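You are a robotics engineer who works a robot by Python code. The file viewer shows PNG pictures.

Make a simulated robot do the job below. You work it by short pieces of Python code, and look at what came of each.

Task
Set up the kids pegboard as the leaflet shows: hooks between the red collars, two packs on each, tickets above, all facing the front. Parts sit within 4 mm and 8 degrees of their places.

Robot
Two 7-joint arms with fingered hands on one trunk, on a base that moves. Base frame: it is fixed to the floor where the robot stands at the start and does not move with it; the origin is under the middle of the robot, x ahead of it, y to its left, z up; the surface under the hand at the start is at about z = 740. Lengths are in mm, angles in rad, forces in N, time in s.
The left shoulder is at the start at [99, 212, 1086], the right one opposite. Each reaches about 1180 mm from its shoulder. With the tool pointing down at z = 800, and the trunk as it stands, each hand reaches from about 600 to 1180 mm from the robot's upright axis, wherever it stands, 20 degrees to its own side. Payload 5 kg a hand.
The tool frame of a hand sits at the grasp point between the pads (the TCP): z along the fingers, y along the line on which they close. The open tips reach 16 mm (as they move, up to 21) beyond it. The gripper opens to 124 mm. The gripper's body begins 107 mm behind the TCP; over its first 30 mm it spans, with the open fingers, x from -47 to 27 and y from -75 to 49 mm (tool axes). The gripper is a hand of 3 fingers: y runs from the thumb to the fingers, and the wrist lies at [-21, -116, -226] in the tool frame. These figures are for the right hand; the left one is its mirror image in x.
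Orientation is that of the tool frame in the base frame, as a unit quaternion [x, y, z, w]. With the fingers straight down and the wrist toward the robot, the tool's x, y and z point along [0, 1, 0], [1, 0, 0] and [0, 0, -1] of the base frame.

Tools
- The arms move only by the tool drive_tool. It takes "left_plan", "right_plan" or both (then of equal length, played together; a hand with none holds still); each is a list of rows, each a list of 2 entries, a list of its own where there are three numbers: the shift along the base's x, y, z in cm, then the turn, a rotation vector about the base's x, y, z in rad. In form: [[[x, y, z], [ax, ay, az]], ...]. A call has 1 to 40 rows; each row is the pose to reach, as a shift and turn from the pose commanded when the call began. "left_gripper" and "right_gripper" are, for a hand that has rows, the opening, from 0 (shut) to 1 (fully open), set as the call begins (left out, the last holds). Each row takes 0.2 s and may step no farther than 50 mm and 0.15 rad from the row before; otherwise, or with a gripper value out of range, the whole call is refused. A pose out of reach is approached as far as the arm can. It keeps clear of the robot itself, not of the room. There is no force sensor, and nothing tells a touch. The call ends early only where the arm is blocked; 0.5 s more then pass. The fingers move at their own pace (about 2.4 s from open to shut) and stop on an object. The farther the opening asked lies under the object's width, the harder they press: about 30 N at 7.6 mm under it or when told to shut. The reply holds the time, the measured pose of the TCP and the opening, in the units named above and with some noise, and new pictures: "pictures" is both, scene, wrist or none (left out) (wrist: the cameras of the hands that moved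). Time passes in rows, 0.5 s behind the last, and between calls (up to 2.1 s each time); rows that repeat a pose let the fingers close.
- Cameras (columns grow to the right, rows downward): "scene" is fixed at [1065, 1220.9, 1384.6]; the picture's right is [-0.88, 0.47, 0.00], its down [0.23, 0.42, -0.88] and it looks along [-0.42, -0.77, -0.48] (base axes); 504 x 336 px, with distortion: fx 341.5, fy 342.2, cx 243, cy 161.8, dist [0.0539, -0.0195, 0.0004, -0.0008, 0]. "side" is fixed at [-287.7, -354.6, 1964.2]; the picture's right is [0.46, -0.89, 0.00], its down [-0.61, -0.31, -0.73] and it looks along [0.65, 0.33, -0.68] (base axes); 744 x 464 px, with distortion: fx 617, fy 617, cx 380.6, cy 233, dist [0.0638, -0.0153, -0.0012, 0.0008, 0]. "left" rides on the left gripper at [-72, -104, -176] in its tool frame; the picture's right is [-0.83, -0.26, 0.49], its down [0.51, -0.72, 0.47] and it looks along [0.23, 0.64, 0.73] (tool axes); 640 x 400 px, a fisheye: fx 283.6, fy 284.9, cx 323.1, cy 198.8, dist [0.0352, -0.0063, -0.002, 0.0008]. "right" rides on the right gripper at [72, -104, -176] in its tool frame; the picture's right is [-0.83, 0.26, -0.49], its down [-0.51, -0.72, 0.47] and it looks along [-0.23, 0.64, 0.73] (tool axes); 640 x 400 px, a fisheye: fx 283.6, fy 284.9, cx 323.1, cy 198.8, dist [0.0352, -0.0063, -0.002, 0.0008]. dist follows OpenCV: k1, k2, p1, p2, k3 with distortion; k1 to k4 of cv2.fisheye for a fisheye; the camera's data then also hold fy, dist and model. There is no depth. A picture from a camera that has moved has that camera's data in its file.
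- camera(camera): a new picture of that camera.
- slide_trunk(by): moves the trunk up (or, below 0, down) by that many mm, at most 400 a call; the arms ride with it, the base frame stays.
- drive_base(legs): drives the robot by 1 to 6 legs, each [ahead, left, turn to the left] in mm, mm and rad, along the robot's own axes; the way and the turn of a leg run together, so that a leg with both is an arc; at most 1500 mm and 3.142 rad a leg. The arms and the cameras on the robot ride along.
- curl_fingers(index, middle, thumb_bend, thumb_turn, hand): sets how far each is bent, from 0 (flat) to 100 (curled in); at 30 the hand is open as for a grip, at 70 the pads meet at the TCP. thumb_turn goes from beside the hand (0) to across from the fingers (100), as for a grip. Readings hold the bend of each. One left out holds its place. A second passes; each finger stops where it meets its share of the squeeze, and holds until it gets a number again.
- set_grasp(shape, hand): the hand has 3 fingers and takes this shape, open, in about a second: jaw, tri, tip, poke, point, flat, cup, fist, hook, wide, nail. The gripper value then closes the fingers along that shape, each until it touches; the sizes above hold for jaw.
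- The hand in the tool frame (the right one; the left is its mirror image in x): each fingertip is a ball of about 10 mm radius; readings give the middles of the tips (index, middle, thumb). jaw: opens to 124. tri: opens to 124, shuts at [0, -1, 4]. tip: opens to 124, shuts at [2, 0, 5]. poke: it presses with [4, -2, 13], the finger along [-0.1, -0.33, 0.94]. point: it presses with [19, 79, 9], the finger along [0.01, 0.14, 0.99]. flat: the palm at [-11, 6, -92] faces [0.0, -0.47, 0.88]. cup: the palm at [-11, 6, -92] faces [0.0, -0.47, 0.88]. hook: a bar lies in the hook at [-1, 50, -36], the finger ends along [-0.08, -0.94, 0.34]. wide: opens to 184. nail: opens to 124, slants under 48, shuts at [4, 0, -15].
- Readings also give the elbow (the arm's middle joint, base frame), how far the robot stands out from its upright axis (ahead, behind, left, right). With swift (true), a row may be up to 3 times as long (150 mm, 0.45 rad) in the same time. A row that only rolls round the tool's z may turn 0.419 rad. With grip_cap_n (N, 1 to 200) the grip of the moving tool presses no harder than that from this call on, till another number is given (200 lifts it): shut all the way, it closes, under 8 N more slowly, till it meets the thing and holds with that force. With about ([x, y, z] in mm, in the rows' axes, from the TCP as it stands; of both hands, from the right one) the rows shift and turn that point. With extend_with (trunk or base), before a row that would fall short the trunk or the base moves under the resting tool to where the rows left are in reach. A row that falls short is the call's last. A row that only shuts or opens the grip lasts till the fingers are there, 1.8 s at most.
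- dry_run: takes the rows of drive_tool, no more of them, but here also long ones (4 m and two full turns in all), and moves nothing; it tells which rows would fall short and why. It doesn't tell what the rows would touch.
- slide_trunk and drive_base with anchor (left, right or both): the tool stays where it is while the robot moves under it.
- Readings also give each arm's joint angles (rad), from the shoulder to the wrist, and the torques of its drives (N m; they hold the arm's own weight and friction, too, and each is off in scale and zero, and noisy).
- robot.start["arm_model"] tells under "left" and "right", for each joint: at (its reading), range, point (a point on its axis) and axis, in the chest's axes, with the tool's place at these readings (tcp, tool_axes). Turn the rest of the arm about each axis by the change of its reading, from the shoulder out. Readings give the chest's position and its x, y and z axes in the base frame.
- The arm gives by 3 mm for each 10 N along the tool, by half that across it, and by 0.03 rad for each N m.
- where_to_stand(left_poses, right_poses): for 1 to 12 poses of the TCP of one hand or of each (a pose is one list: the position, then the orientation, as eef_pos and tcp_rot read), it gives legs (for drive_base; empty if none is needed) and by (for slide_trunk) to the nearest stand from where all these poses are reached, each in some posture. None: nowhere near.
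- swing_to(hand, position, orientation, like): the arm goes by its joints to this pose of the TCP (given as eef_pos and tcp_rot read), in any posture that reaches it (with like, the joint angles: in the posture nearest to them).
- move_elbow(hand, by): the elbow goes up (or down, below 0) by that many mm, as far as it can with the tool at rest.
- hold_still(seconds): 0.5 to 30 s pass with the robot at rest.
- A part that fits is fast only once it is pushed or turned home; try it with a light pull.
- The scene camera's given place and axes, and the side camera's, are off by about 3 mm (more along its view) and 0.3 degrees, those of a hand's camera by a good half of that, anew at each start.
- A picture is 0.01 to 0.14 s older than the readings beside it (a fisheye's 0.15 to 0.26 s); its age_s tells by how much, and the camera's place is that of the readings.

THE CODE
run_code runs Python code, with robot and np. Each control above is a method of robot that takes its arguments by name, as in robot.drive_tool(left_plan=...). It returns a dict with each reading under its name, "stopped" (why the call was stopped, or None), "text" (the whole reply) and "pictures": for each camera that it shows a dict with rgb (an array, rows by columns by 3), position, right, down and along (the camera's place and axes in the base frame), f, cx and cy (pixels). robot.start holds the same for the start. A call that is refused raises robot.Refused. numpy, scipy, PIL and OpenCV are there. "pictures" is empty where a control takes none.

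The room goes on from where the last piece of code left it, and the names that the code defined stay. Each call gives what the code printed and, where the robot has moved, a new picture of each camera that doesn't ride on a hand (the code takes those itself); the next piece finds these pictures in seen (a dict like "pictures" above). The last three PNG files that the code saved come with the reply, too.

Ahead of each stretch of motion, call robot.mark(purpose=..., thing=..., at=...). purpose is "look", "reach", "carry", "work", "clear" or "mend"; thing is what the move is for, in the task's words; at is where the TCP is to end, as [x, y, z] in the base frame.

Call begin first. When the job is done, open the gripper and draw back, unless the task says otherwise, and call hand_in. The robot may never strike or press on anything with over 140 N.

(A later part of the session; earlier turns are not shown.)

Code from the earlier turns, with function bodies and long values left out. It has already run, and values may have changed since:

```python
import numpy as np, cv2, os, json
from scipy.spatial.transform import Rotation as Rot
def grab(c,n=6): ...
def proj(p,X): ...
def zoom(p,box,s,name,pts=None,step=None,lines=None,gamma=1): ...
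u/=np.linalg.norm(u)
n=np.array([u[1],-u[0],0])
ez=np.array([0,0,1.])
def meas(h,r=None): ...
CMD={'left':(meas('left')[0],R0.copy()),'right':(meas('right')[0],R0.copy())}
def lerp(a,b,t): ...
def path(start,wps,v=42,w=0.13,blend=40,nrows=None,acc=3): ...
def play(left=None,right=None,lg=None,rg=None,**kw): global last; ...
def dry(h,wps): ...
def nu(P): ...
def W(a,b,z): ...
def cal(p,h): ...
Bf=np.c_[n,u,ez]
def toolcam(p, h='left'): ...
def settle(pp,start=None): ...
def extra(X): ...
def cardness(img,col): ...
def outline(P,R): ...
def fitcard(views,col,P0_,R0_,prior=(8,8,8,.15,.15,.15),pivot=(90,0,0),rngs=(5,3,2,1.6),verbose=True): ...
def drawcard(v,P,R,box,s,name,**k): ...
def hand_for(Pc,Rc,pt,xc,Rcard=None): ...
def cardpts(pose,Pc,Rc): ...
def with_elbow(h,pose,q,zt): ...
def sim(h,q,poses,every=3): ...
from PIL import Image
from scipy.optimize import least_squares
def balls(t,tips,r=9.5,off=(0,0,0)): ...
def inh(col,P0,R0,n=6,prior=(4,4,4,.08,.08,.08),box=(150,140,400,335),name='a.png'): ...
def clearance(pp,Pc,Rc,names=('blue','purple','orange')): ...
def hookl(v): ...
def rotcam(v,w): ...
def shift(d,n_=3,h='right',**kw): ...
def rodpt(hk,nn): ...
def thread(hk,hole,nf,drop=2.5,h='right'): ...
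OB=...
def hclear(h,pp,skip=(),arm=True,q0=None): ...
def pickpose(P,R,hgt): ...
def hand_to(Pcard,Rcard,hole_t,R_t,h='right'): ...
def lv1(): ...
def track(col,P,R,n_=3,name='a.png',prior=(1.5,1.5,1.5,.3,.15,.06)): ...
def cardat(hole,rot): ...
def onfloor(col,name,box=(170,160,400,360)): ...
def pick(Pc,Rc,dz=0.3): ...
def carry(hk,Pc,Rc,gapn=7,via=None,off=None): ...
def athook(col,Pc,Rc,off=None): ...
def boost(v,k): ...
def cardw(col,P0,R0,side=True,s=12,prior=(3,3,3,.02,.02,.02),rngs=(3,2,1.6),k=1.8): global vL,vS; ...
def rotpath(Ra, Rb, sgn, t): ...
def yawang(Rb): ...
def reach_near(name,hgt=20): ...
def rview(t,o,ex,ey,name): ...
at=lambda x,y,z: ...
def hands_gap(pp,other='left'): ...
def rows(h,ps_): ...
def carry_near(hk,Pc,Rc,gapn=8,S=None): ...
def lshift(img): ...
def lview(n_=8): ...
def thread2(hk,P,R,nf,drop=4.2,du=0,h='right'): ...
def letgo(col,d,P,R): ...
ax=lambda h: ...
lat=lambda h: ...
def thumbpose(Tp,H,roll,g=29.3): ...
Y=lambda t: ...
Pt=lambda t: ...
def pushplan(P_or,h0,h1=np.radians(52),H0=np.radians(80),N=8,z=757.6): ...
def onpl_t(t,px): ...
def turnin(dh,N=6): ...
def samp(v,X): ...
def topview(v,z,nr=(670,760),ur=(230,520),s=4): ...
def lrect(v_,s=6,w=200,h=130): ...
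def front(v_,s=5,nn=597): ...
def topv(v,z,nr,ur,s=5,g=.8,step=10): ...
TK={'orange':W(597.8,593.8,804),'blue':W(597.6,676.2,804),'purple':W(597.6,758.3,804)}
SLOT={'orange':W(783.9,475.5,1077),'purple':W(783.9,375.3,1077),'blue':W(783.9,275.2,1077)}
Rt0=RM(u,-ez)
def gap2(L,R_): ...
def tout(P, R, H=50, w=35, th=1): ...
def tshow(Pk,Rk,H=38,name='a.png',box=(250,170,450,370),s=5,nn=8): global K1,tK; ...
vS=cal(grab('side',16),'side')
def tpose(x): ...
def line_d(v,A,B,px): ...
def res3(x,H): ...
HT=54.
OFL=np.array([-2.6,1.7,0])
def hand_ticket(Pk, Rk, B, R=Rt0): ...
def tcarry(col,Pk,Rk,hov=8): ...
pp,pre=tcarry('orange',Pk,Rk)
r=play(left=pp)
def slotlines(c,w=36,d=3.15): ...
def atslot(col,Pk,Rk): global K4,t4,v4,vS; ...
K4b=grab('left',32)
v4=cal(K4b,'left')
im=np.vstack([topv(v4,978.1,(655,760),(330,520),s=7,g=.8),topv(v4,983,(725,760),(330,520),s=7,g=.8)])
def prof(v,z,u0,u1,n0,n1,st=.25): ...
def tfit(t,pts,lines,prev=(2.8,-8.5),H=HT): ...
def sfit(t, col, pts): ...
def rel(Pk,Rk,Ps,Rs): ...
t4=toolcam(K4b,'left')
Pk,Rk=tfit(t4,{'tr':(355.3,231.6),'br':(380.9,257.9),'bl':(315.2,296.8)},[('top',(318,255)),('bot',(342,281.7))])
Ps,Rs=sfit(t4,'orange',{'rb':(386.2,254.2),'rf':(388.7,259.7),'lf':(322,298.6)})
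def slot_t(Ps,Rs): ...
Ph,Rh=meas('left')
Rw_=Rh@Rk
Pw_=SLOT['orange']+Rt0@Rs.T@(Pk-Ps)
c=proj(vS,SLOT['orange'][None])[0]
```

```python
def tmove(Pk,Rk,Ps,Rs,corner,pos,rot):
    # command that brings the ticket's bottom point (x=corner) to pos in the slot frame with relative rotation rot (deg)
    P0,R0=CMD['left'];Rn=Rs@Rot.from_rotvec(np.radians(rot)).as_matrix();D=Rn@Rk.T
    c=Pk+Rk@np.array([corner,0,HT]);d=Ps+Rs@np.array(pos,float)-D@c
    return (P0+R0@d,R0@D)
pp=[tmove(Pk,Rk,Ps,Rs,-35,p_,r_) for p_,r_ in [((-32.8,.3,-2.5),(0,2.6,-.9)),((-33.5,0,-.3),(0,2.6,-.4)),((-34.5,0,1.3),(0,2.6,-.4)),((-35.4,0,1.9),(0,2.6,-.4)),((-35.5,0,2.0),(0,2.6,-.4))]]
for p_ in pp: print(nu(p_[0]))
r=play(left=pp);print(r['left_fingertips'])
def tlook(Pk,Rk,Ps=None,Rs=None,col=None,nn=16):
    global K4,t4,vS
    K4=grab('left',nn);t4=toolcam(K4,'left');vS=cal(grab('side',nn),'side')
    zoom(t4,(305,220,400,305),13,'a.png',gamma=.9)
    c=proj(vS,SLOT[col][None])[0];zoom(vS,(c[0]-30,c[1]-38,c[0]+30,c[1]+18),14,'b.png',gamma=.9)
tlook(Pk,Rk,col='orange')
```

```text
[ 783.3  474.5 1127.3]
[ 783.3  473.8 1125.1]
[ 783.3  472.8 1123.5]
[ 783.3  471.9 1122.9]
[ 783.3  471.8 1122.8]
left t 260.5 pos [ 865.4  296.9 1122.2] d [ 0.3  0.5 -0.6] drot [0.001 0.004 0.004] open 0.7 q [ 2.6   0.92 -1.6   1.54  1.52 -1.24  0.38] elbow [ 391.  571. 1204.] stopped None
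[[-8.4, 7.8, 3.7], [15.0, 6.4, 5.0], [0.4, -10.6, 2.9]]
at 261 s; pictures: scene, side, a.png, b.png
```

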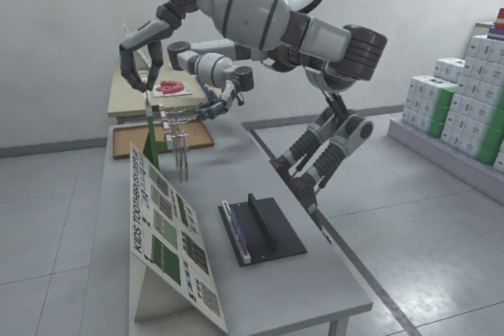

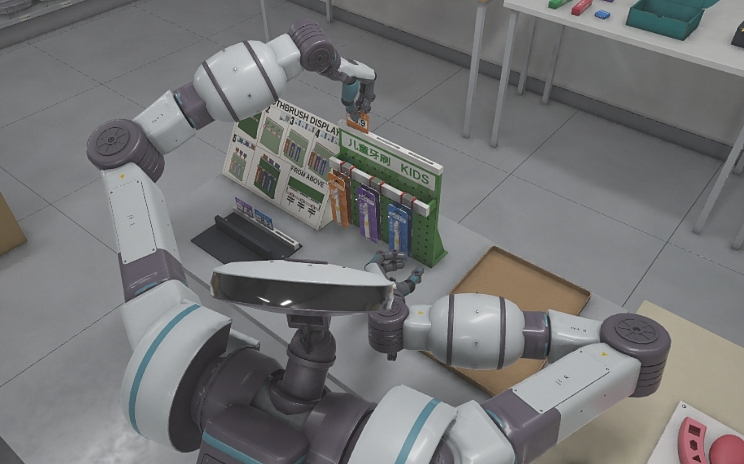

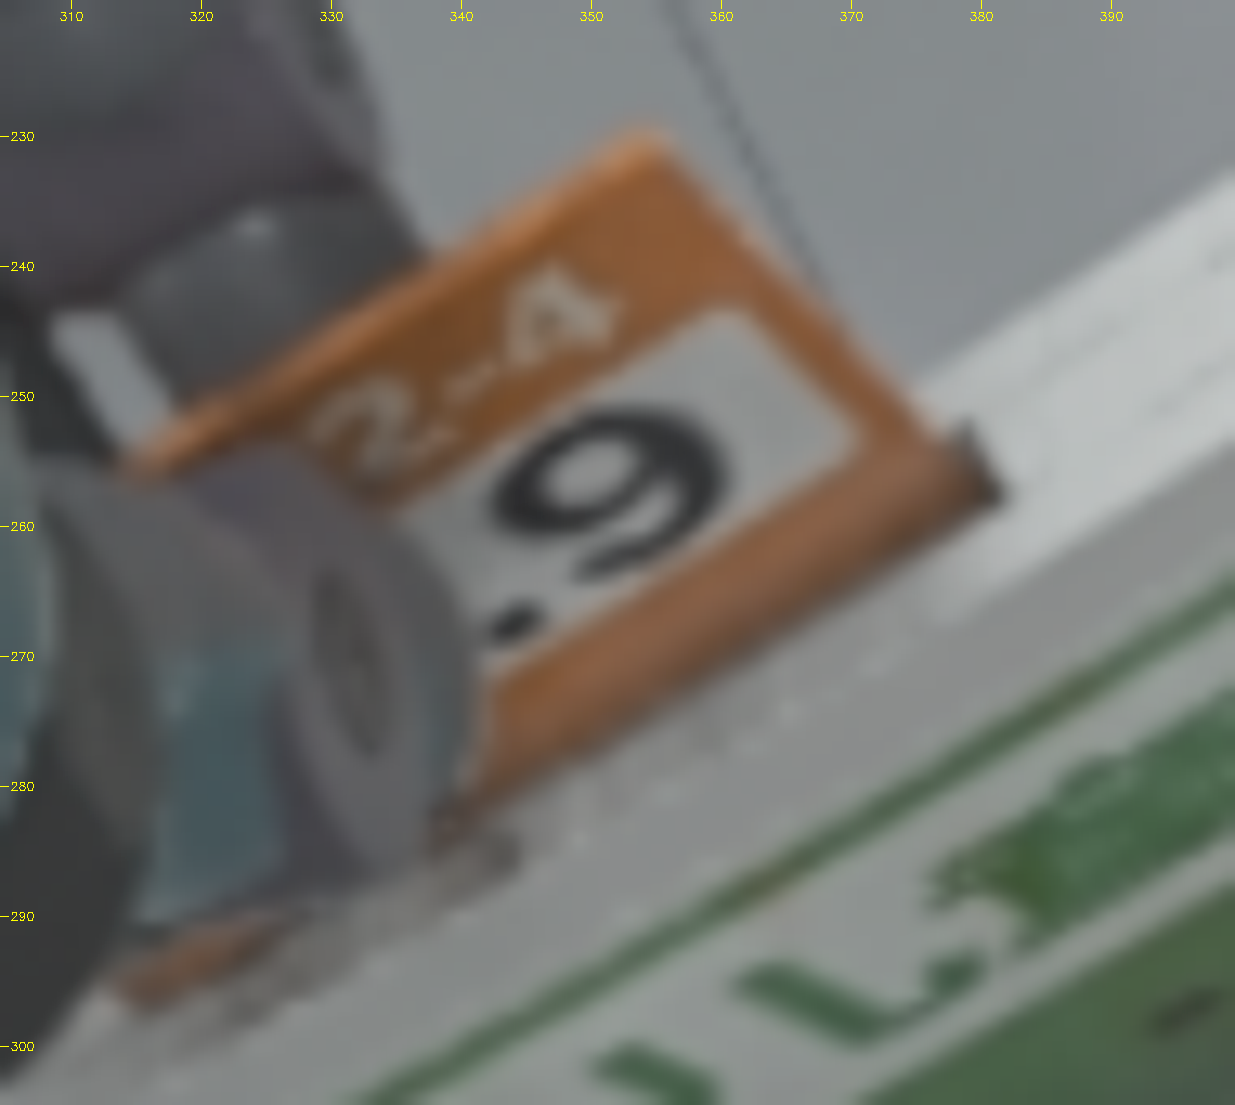

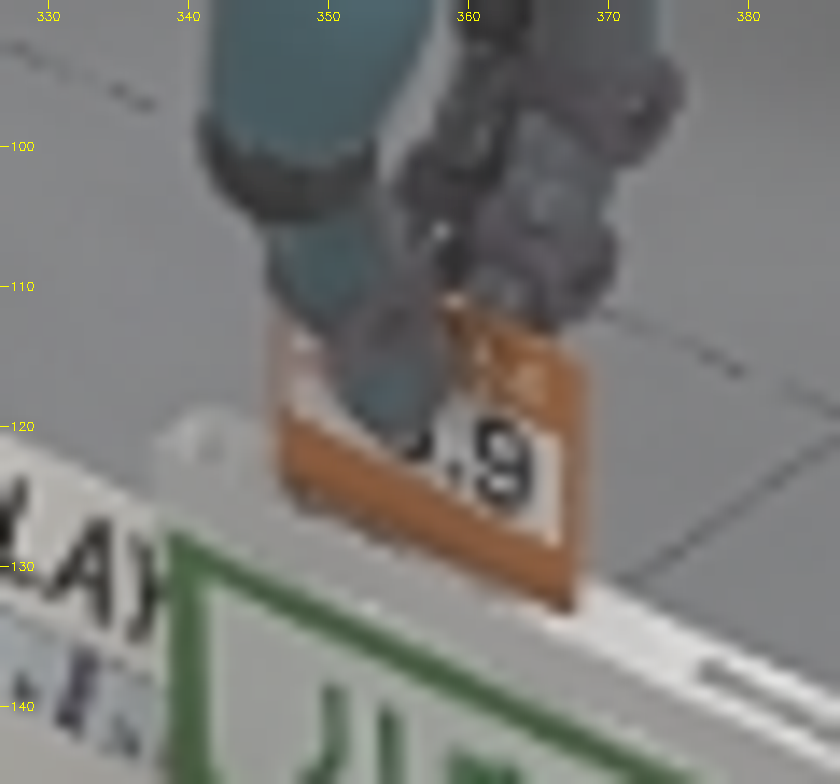

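```python
Ps,Rs=sfit(t4,'orange',{'rb':(379.1,251.7),'rf':(382.0,257.7)})
rel(Pk,Rk,Ps,Rs)
zoom(t4,(305,220,400,305),13,'a.png',lines=[proj(t4,L) for L in tout(Pk,Rk,HT)+slot_t(Ps,Rs)],gamma=.9)
zoom(t4,(305,282,340,305),30,'b.png',gamma=.9)
```

```text
slot [ 2.2 -1.8 45.1] dx [-1.5  1.4 -0.2] -0.0 cost 0.65
 corner -35 [-34.9  -1.    1.7]
 corner 35 [35.  -1.7 -1.5]
 rot [ 0.3  2.6 -0.6]
at 261 s; pictures: a.png, b.png
```

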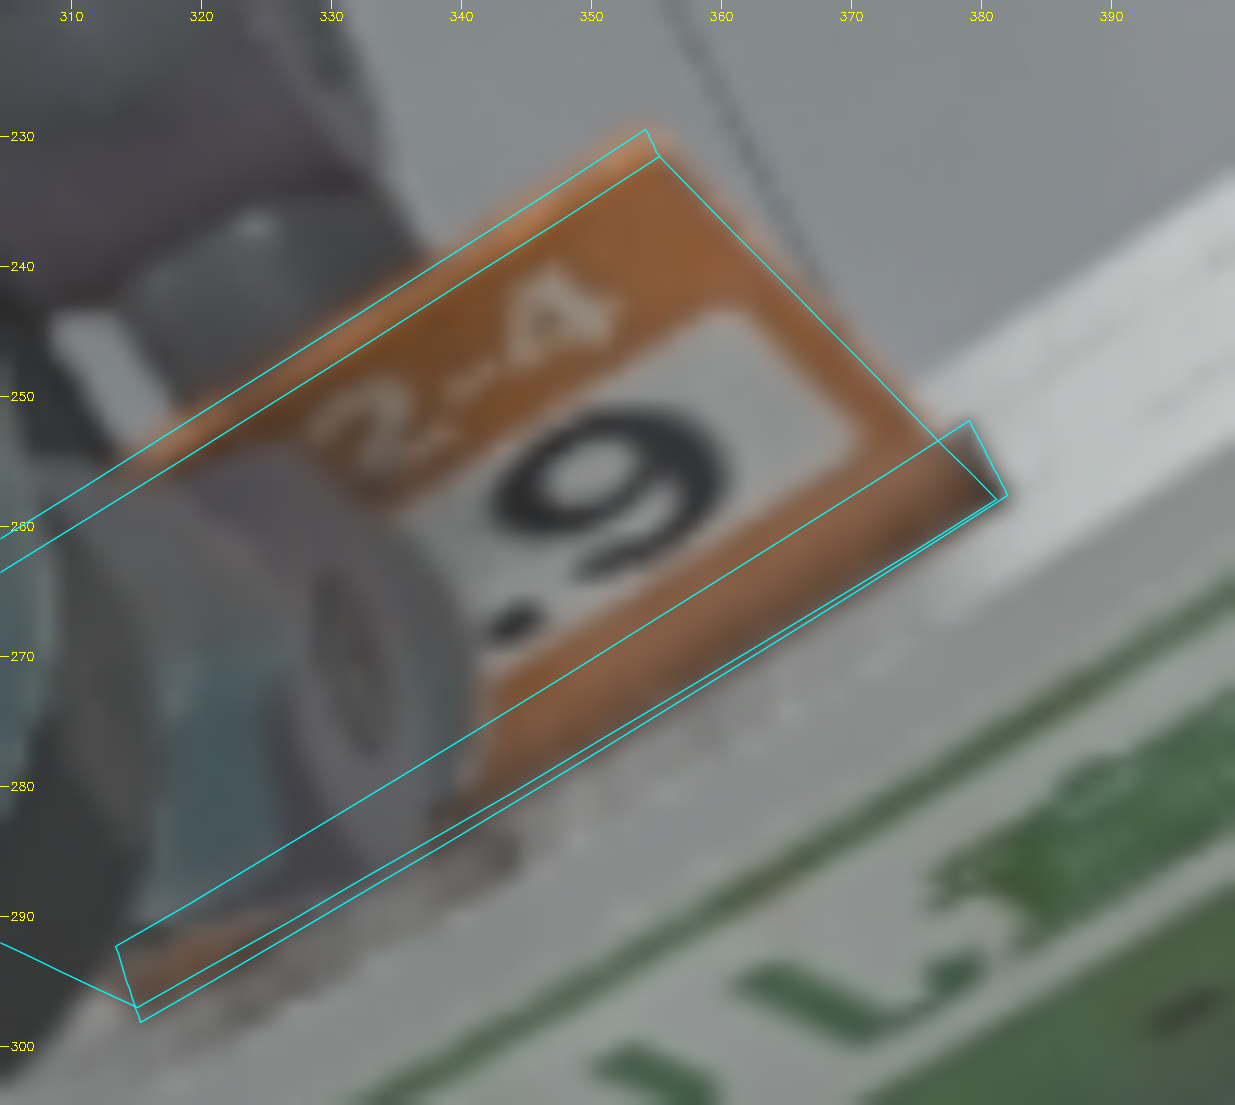

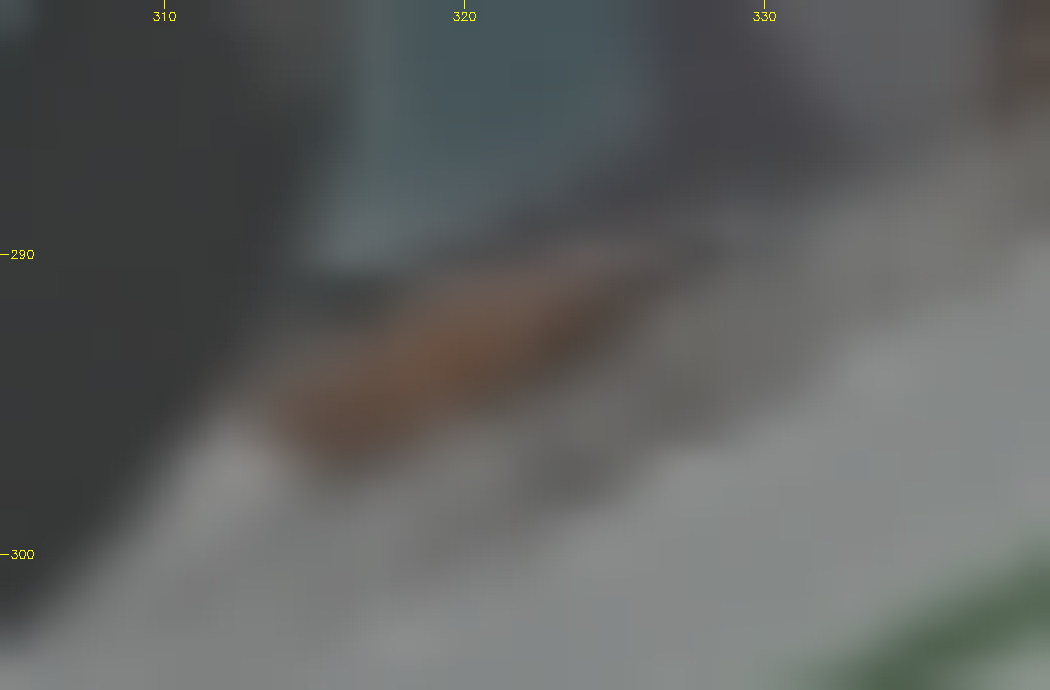

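```python
pp=[tmove(Pk,Rk,Ps,Rs,0,p_,r_) for p_,r_ in [((-.4,-.2,1.0),(0.2,2.4,-.2)),((-.4,.1,3.5),(0,1.6,0)),((-.1,0,7.5),(0,.7,0)),((0,0,12),(0,.1,0)),((0,0,15.3),(0,0,0)),((0,0,16.8),(0,0,0)),((0,0,17),(0,0,0))]]
for p_ in pp: print(nu(p_[0]))
robot.mark(purpose='work',thing='orange ticket',at=[float(v) for v in pp[-1][0].round()])
r=play(left=pp);print(r['left_fingertips'],r['left_joint torques'])
tlook(Pk,Rk,col='orange')
```

```text
[ 784.4  471.5 1121.9]
[ 784.5  472.1 1119.5]
[ 784.4  473.2 1115.6]
[ 784.4  473.7 1111.1]
[ 784.4  473.8 1107.8]
[ 784.4  473.8 1106.3]
[ 784.4  473.8 1106.1]
left t 262.0 pos [ 865.2  299.4 1108. ] d [-1.4  1.3  1.9] drot [ 0.    -0.005  0.001] open 0.5 q [ 2.57  0.94 -1.58  1.55  1.54 -1.2   0.36] elbow [ 392.  576. 1197.] stopped None
[[-8.4, 7.8, 3.7], [15.4, 7.1, 3.8], [0.4, -10.6, 2.9]] [32.21, -8.62, 16.77, 1.3, 0.15, 0.87, 0.06]
at 262 s; pictures: scene, side, a.png, b.png
```

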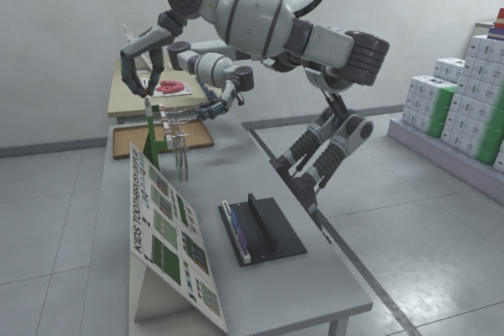

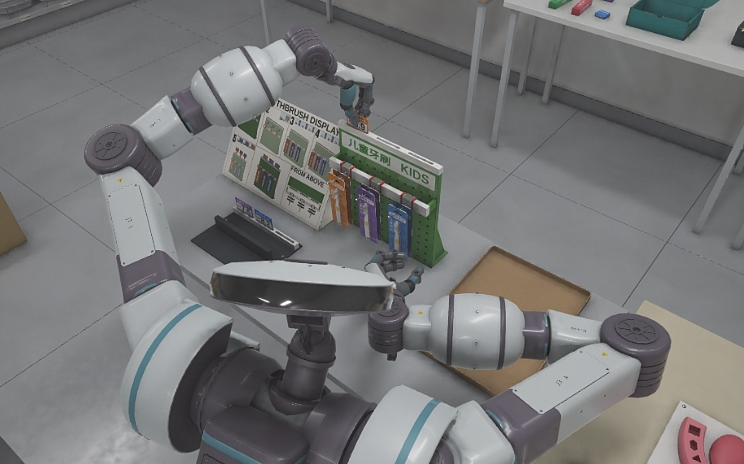

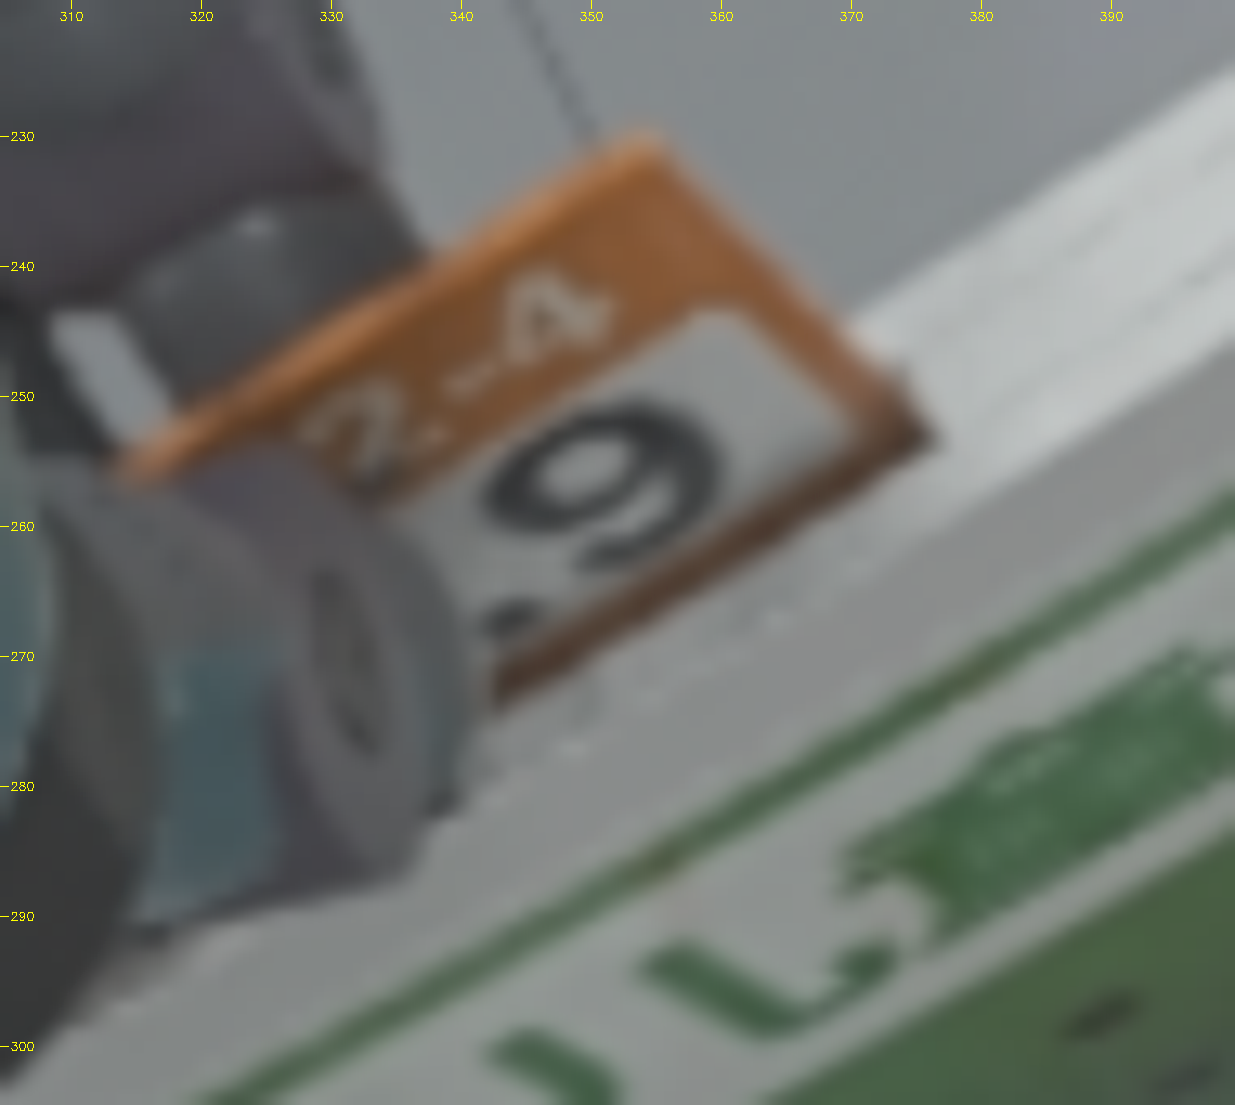

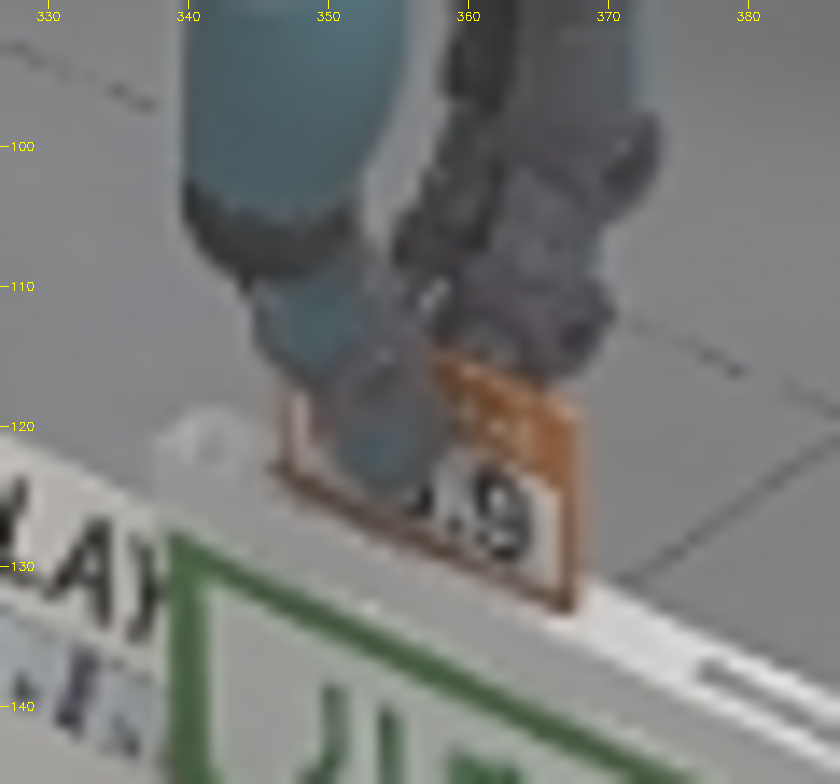

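```python
S=CMD['left']
def treach(col):
    S=CMD['left'];G=(TK[col]-ez*7.0+n*0.0+u*1.5,Rt0);su,gu=S[0]@u,G[0]@u
    w0=(S[0]+ez*42,S[1]);w1=(W(690,su+(gu-su)*.2,1145),lerp(S,G,.4)[1]);w2=(G[0]+ez*62,Rt0)
    return settle(path(S,[w0,w1,w2,G],v=45,w=.12,blend=[14,80,35])),G
OB['ticket orange']=((781,787),(440,511),(1077,1116))
pp,G=treach('purple');print(len(pp),hclear('left',pp)[0])
for p_ in pp: print(nu(p_[0]))
r=dry('left',pp)
```

```text
17 {'board': (28, 0, 'hand'), 'leaf': (39, 16, 'hand'), 'rack': (-12, 14, 'hand'), 'ticket orange': (6, 0, 'hand')}
[ 784.4  473.8 1120.2]
[ 779.2  477.  1146.3]
[ 743.1  498.9 1146.7]
[ 709.4  523.1 1139.3]
[ 685.9  550.4 1117.2]
[ 671.5  577.  1087.5]
[ 661.   602.7 1055.4]
[ 650.6  628.5 1023.2]
[640.3 654.2 991. ]
[629.9 679.9 958.9]
[619.5 705.6 926.7]
[609.1 731.4 894.5]
[600.  753.7 859.8]
[597.6 759.8 828.9]
[597.6 759.8 807.6]
[597.6 759.8 798.1]
[597.6 759.8 797. ]
every row is in reach
left fingertips at the last pose, as now bent (base frame): [[750.0, 608.0, 793.0], [754.0, 632.0, 793.0], [734.0, 620.0, 794.0]]
at 262 s; pictures: scene, side
```

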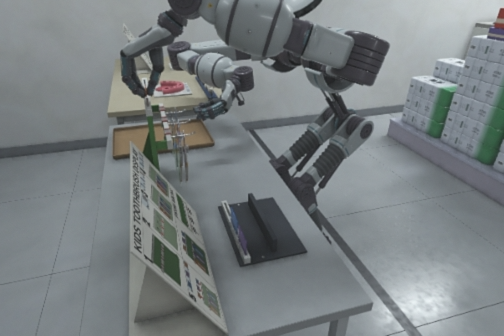

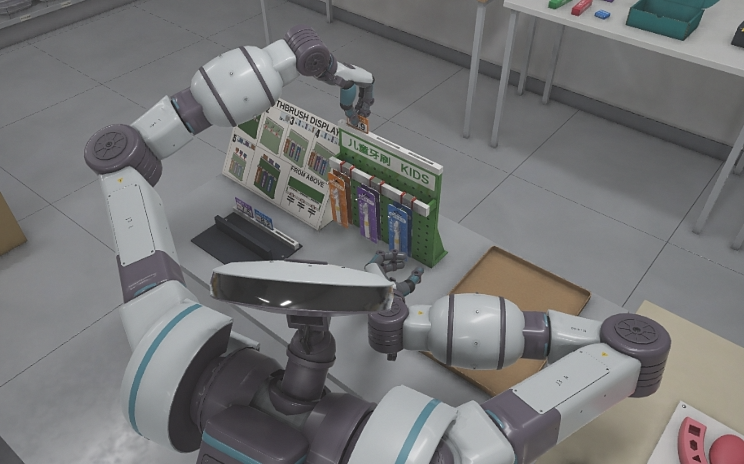

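```python
def treach(col):
    S=CMD['left'];G=(TK[col]-ez*7.0+u*1.5,Rt0);su,gu=S[0]@u,G[0]@u
    a=[(S[0]+ez*14,S[1]),(S[0]+ez*38,S[1])]
    w0=(S[0]+ez*56-n*14+u*6,S[1]);w1=(W(690,su+(gu-su)*.25,1145),lerp(S,G,.4)[1]);w2=(G[0]+ez*62,Rt0)
    pp=path(a[-1],[w0,w1,w2,G],v=45,w=.12,blend=[14,80,35],acc=2)
    return a+settle(pp[:-1]+[lerp(pp[-2],pp[-1],.6),pp[-1]]),G
pp,G=treach('purple')
for p_ in pp: print(nu(p_[0]))
robot.mark(purpose='clear',thing='orange ticket',at=[float(v) for v in (S[0]+ez*50).round()])
r=play(left=[S],lg=0.18,grip_cap_n=11);print(r['left_fingertips'])
tlook(Pk,Rk,col='orange')
if r['left_opening']>17:
    robot.mark(purpose='reach',thing='purple ticket',at=[float(v) for v in G[0].round()])
    r=play(left=pp)
    Ph,Rh=meas('left');Pk=Rh.T@(TK['purple']-Ph)-OFL;Rk=Rh.T@Rt0;print(Pk)
    tshow(Pk,Rk,name='c.png',box=(290,210,400,300),s=10)
    vS=cal(grab('side',16),'side');c=proj(vS,SLOT['orange'][None])[0]
    zoom(vS,(c[0]-30,c[1]-38,c[0]+30,c[1]+18),14,'b.png',lines=[proj(vS,L) for L in tout(SLOT['orange']+ez*39,Rt0,39)],gamma=.9)
```

```text
[ 784.4  473.8 1120.1]
[ 784.4  473.8 1144.1]
[ 770.3  480.7 1158.9]
[ 736.4  507.5 1154.9]
[ 705.8  535.8 1142. ]
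[ 684.5  564.1 1116.5]
[ 670.5  590.6 1084.6]
[ 659.5  616.1 1050.6]
[ 648.5  641.5 1016.7]
[637.6 667.  982.7]
[626.6 692.5 948.8]
[615.6 717.9 914.8]
[604.7 743.3 880.7]
[598.  758.9 840.8]
[597.6 759.8 811.6]
[597.6 759.8 802.8]
[597.6 759.8 797.6]
[597.6 759.8 797. ]
left t 263.5 pos [ 865.9  298.6 1105.9] d [-0.7  0.5 -0.2] drot [-0.    -0.001  0.003] open 23.7 q [ 2.56  0.94 -1.58  1.55  1.54 -1.2   0.36] elbow [ 389.  576. 1193.] stopped None
[[-9.1, 21.1, 5.7], [16.0, 20.7, 5.0], [-0.6, -21.6, 2.7]]
left t 267.3 pos [742.1 617.8 796. ] d [-2.   0.8 -1. ] drot [-0.001  0.002 -0.   ] open 24.1 q [ 2.22  1.44 -1.74  1.57  1.65 -0.79 -0.12] elbow [ 196.  683. 1084.] stopped None
[ 0.71983096  0.46436505 -7.99980884]
at 267 s; pictures: scene, side, a.png, c.png, b.png
```

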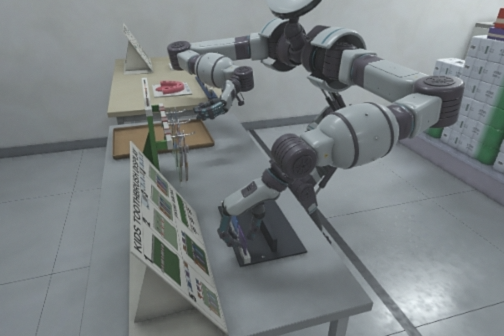

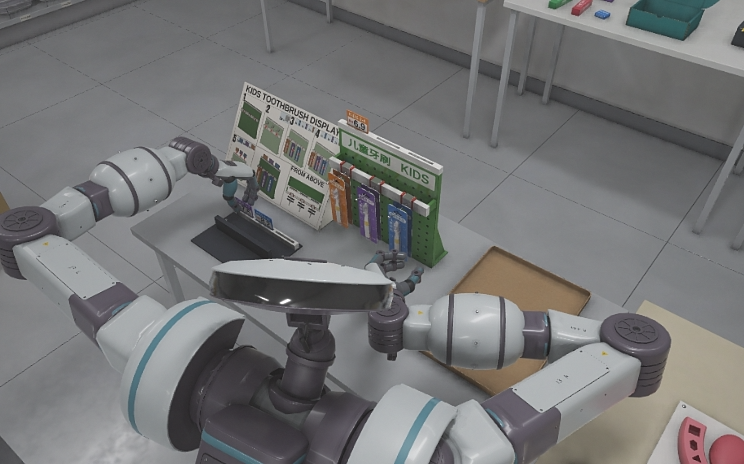

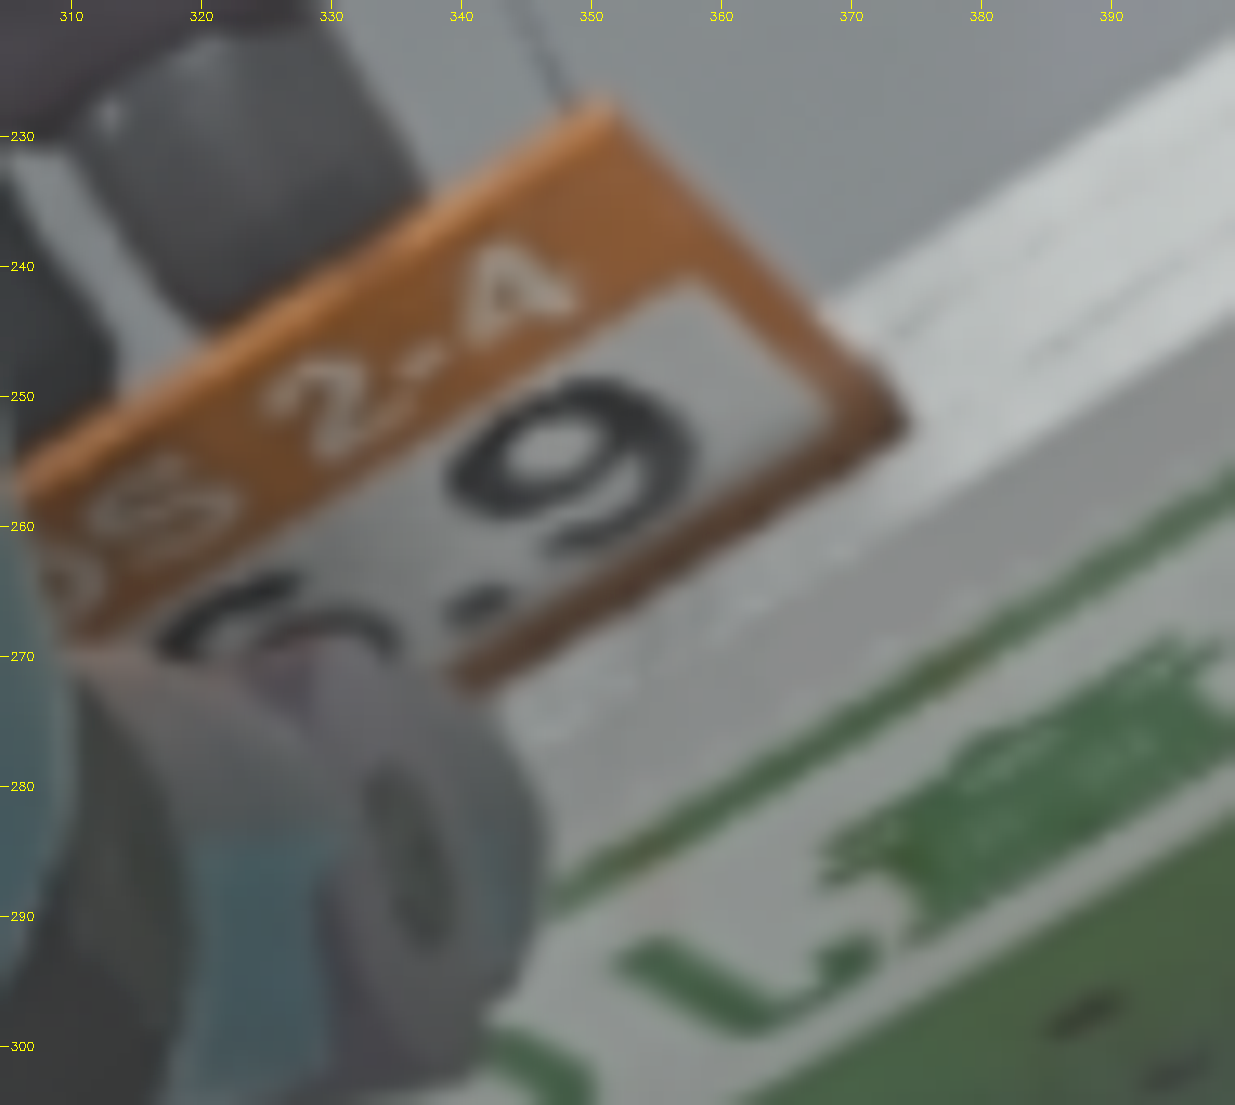

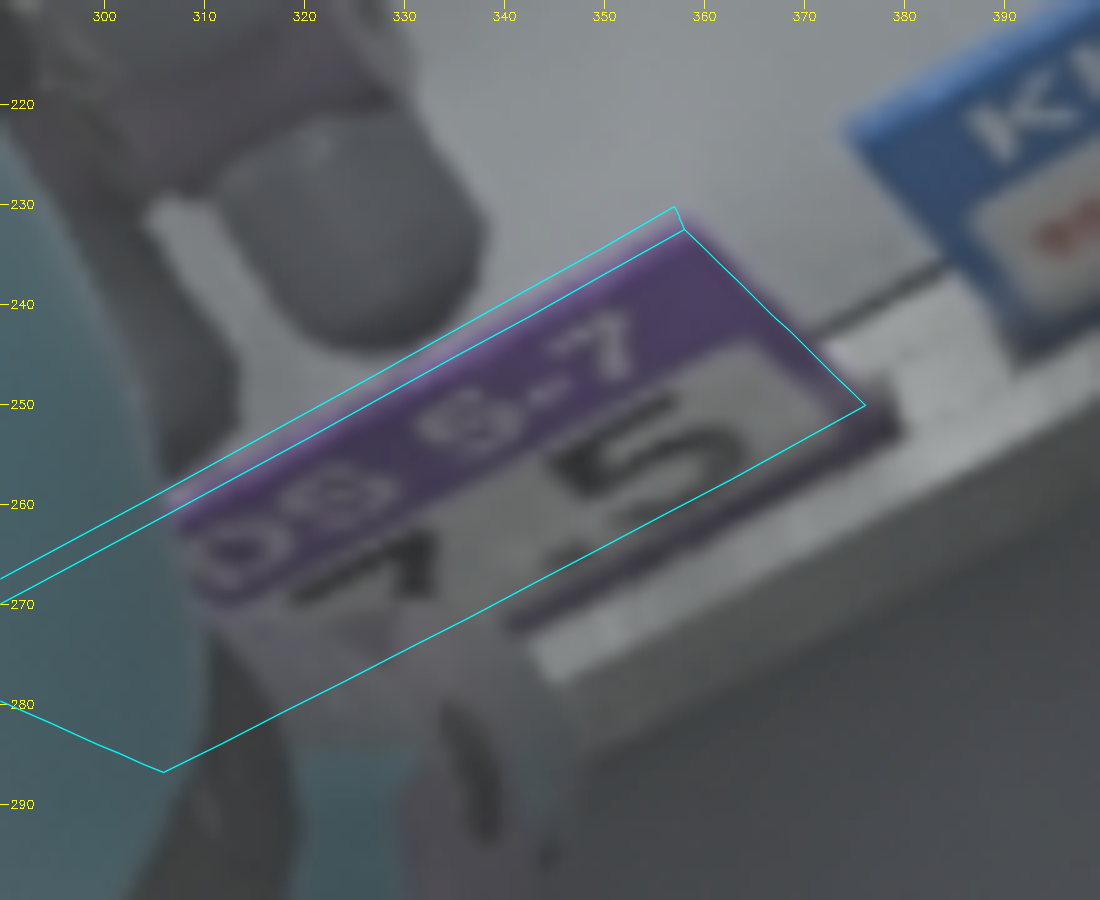

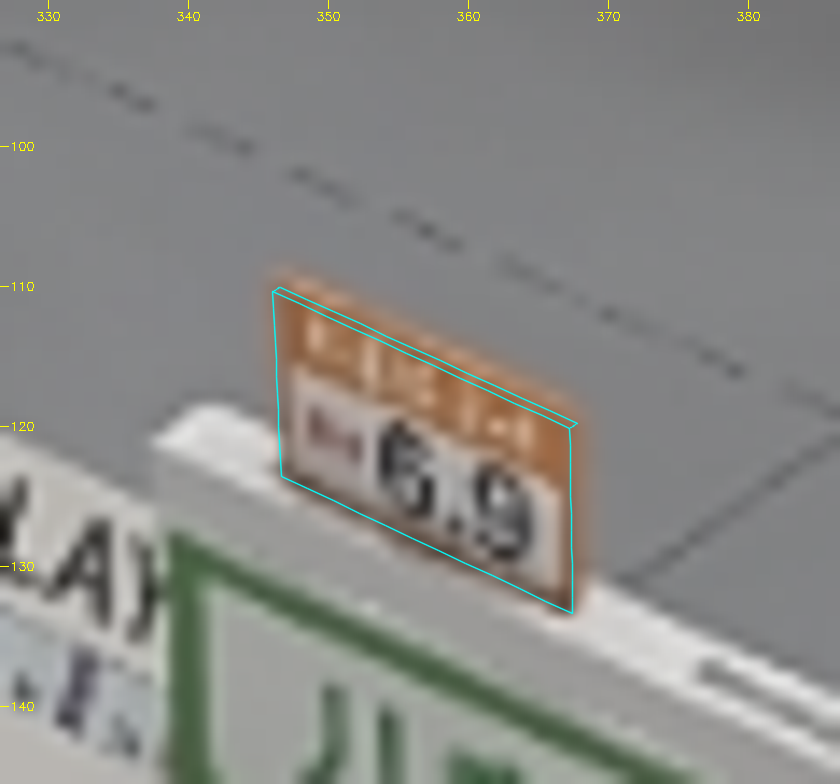

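```python
OB['ticket orange']=((781,787),(440,511),(1077,1120))
G=CMD['left']
r=play(left=[G],lg=0.0,grip_cap_n=11);print(r['left_fingertips'])
Pk=np.array([0.5,-0.7,-8.4]);Rk=Rot.from_rotvec(np.radians([2.7,-0.8,-3.0])).as_matrix()
def tcarry(col,Pk,Rk,hov=8,roll=1.5):
    S=CMD['left'];Rr=Rt0@Rot.from_rotvec([0,np.radians(roll),0]).as_matrix()
    pre=hand_ticket(Pk,Rk,SLOT[col]+ez*hov-u*.5,Rr);su,pu=S[0]@u,pre[0]@u
    a=[(S[0]+ez*z,S[1]) for z in (4,12,26)]
    w0=(S[0]+ez*75,S[1])
    w1=(W(672,pu+min(110,(su-pu)*.3),1160),lerp(S,pre,.8)[1])
    w2=(pre[0]+W(-4,0,24),pre[1])
    pp=path(a[-1],[w0,w1,w2,pre],v=45,w=.12,blend=[30,80,18],acc=2)
    return a+settle(pp[:-1]+[lerp(pp[-2],pp[-1],.6),pp[-1]]),pre
def tclear(pp,Pk,Rk,skip=('rack','table','tray')):
    res={};L=np.vstack(tout(Pk+OFL,Rk,HT+1))
    for i,(a,b) in enumerate(zip(pp[:-1],pp[1:])):
        for t_ in (0,.5):
            P,R=lerp(a,b,t_);X=(P+L@R.T)@Bf
            for k,bx in OB.items():
                if k in skip: continue
                bx=np.array(bx);d=np.linalg.norm(np.maximum(0,np.maximum(bx[:,0]-X,X-bx[:,1])),axis=1).min()
                if d<res.get(k,(1e9,))[0]: res[k]=(round(float(d)),i)
    return {k:v for k,v in res.items() if v[0]<45}
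pp,pre=tcarry('purple',Pk,Rk);print(len(pp),hclear('left',pp)[0],tclear(pp,Pk,Rk))
for p_ in pp: print(nu(p_[0]))
r=dry('left',pp)
tshow(Pk,Rk,name='c.png',box=(290,210,400,300),s=10)
```

```text
left t 269.1 pos [742.3 617.7 796.2] d [-1.8  0.7 -0.8] drot [-0.001  0.002 -0.   ] open 3.2 q [ 2.22  1.44 -1.74  1.57  1.65 -0.79 -0.12] elbow [ 196.  683. 1084.] stopped None
[[-7.7, 6.6, 3.9], [15.8, 7.1, 3.8], [-0.5, -10.9, 1.8]]
21 {'board': (38, 20, 'hand'), 'rack': (-12, 0, 'hand'), 'ticket orange': (31, 15, 'hand')} {'board': (5, 19), 'ticket orange': (23, 16)}
[597.6 759.8 801. ]
[597.6 759.8 809. ]
[597.6 759.8 823. ]
[597.6 759.8 844.1]
[600.9 747.6 883.6]
[608.5 719.6 914.3]
[616.3 690.9 944.4]
[624.1 662.3 974.5]
[ 631.9  633.7 1004.6]
[ 639.6  605.  1034.7]
[ 647.4  576.4 1064.8]
[ 655.2  547.7 1094.9]
[ 664.8  518.2 1123.5]
[ 681.6  486.  1144.9]
[ 705.5  453.2 1155.9]
[ 734.2  422.2 1156.9]
[ 763.7  392.  1155.4]
[ 781.   376.  1144.5]
[ 782.4  375.9 1136.2]
[ 783.3  375.9 1131.2]
[ 783.4  375.9 1130.6]
every row is in reach
left fingertips at the last pose, as now bent (base frame): [[849.0, 194.0, 1126.0], [855.0, 217.0, 1127.0], [834.0, 206.0, 1128.0]]
at 269 s; pictures: scene, side, c.png
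```

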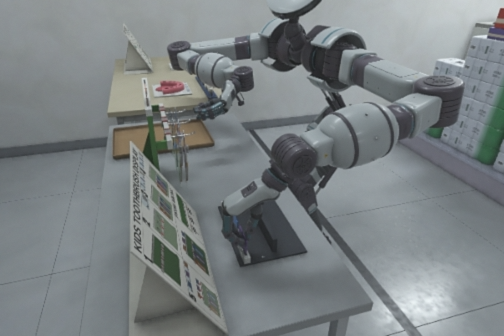

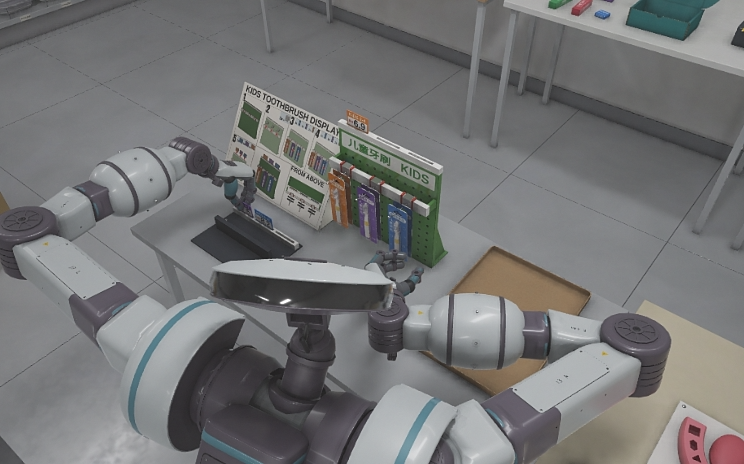

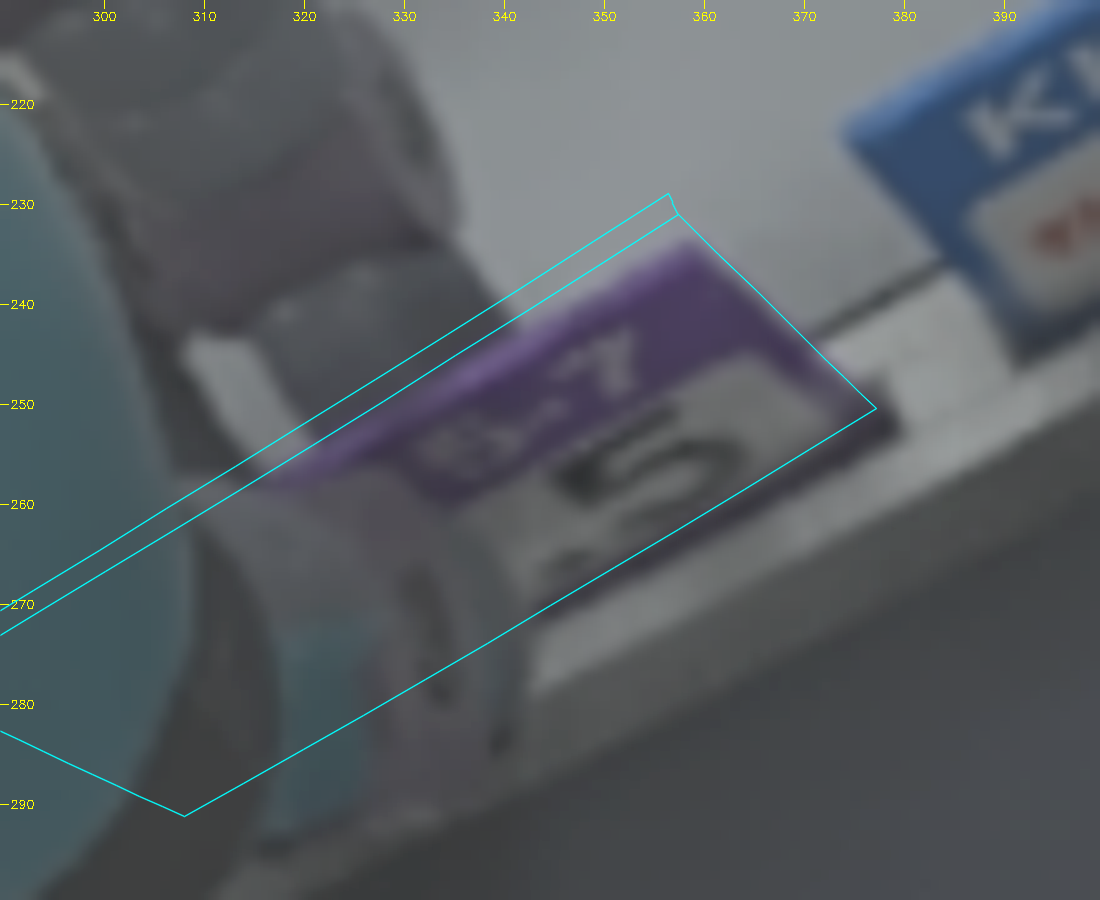

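```python
robot.mark(purpose='carry',thing='purple ticket',at=[float(v) for v in (pre[0]-ez*23).round()])
r=play(left=pp);print(r['left_fingertips'])
tlook(Pk,Rk,col='purple',nn=24)
```

```text
left t 273.6 pos [ 844.4  202.4 1129.5] d [-0.6 -0.1 -1.1] drot [-0.001 -0.    -0.   ] open 1.1 q [ 2.6   0.83 -1.57  1.64  1.46 -1.28  0.57] elbow [ 421.  541. 1220.] stopped None
[[-7.7, 6.6, 3.9], [15.2, 5.0, 4.3], [-0.5, -10.9, 1.8]]
at 274 s; pictures: scene, side, a.png, b.png
```

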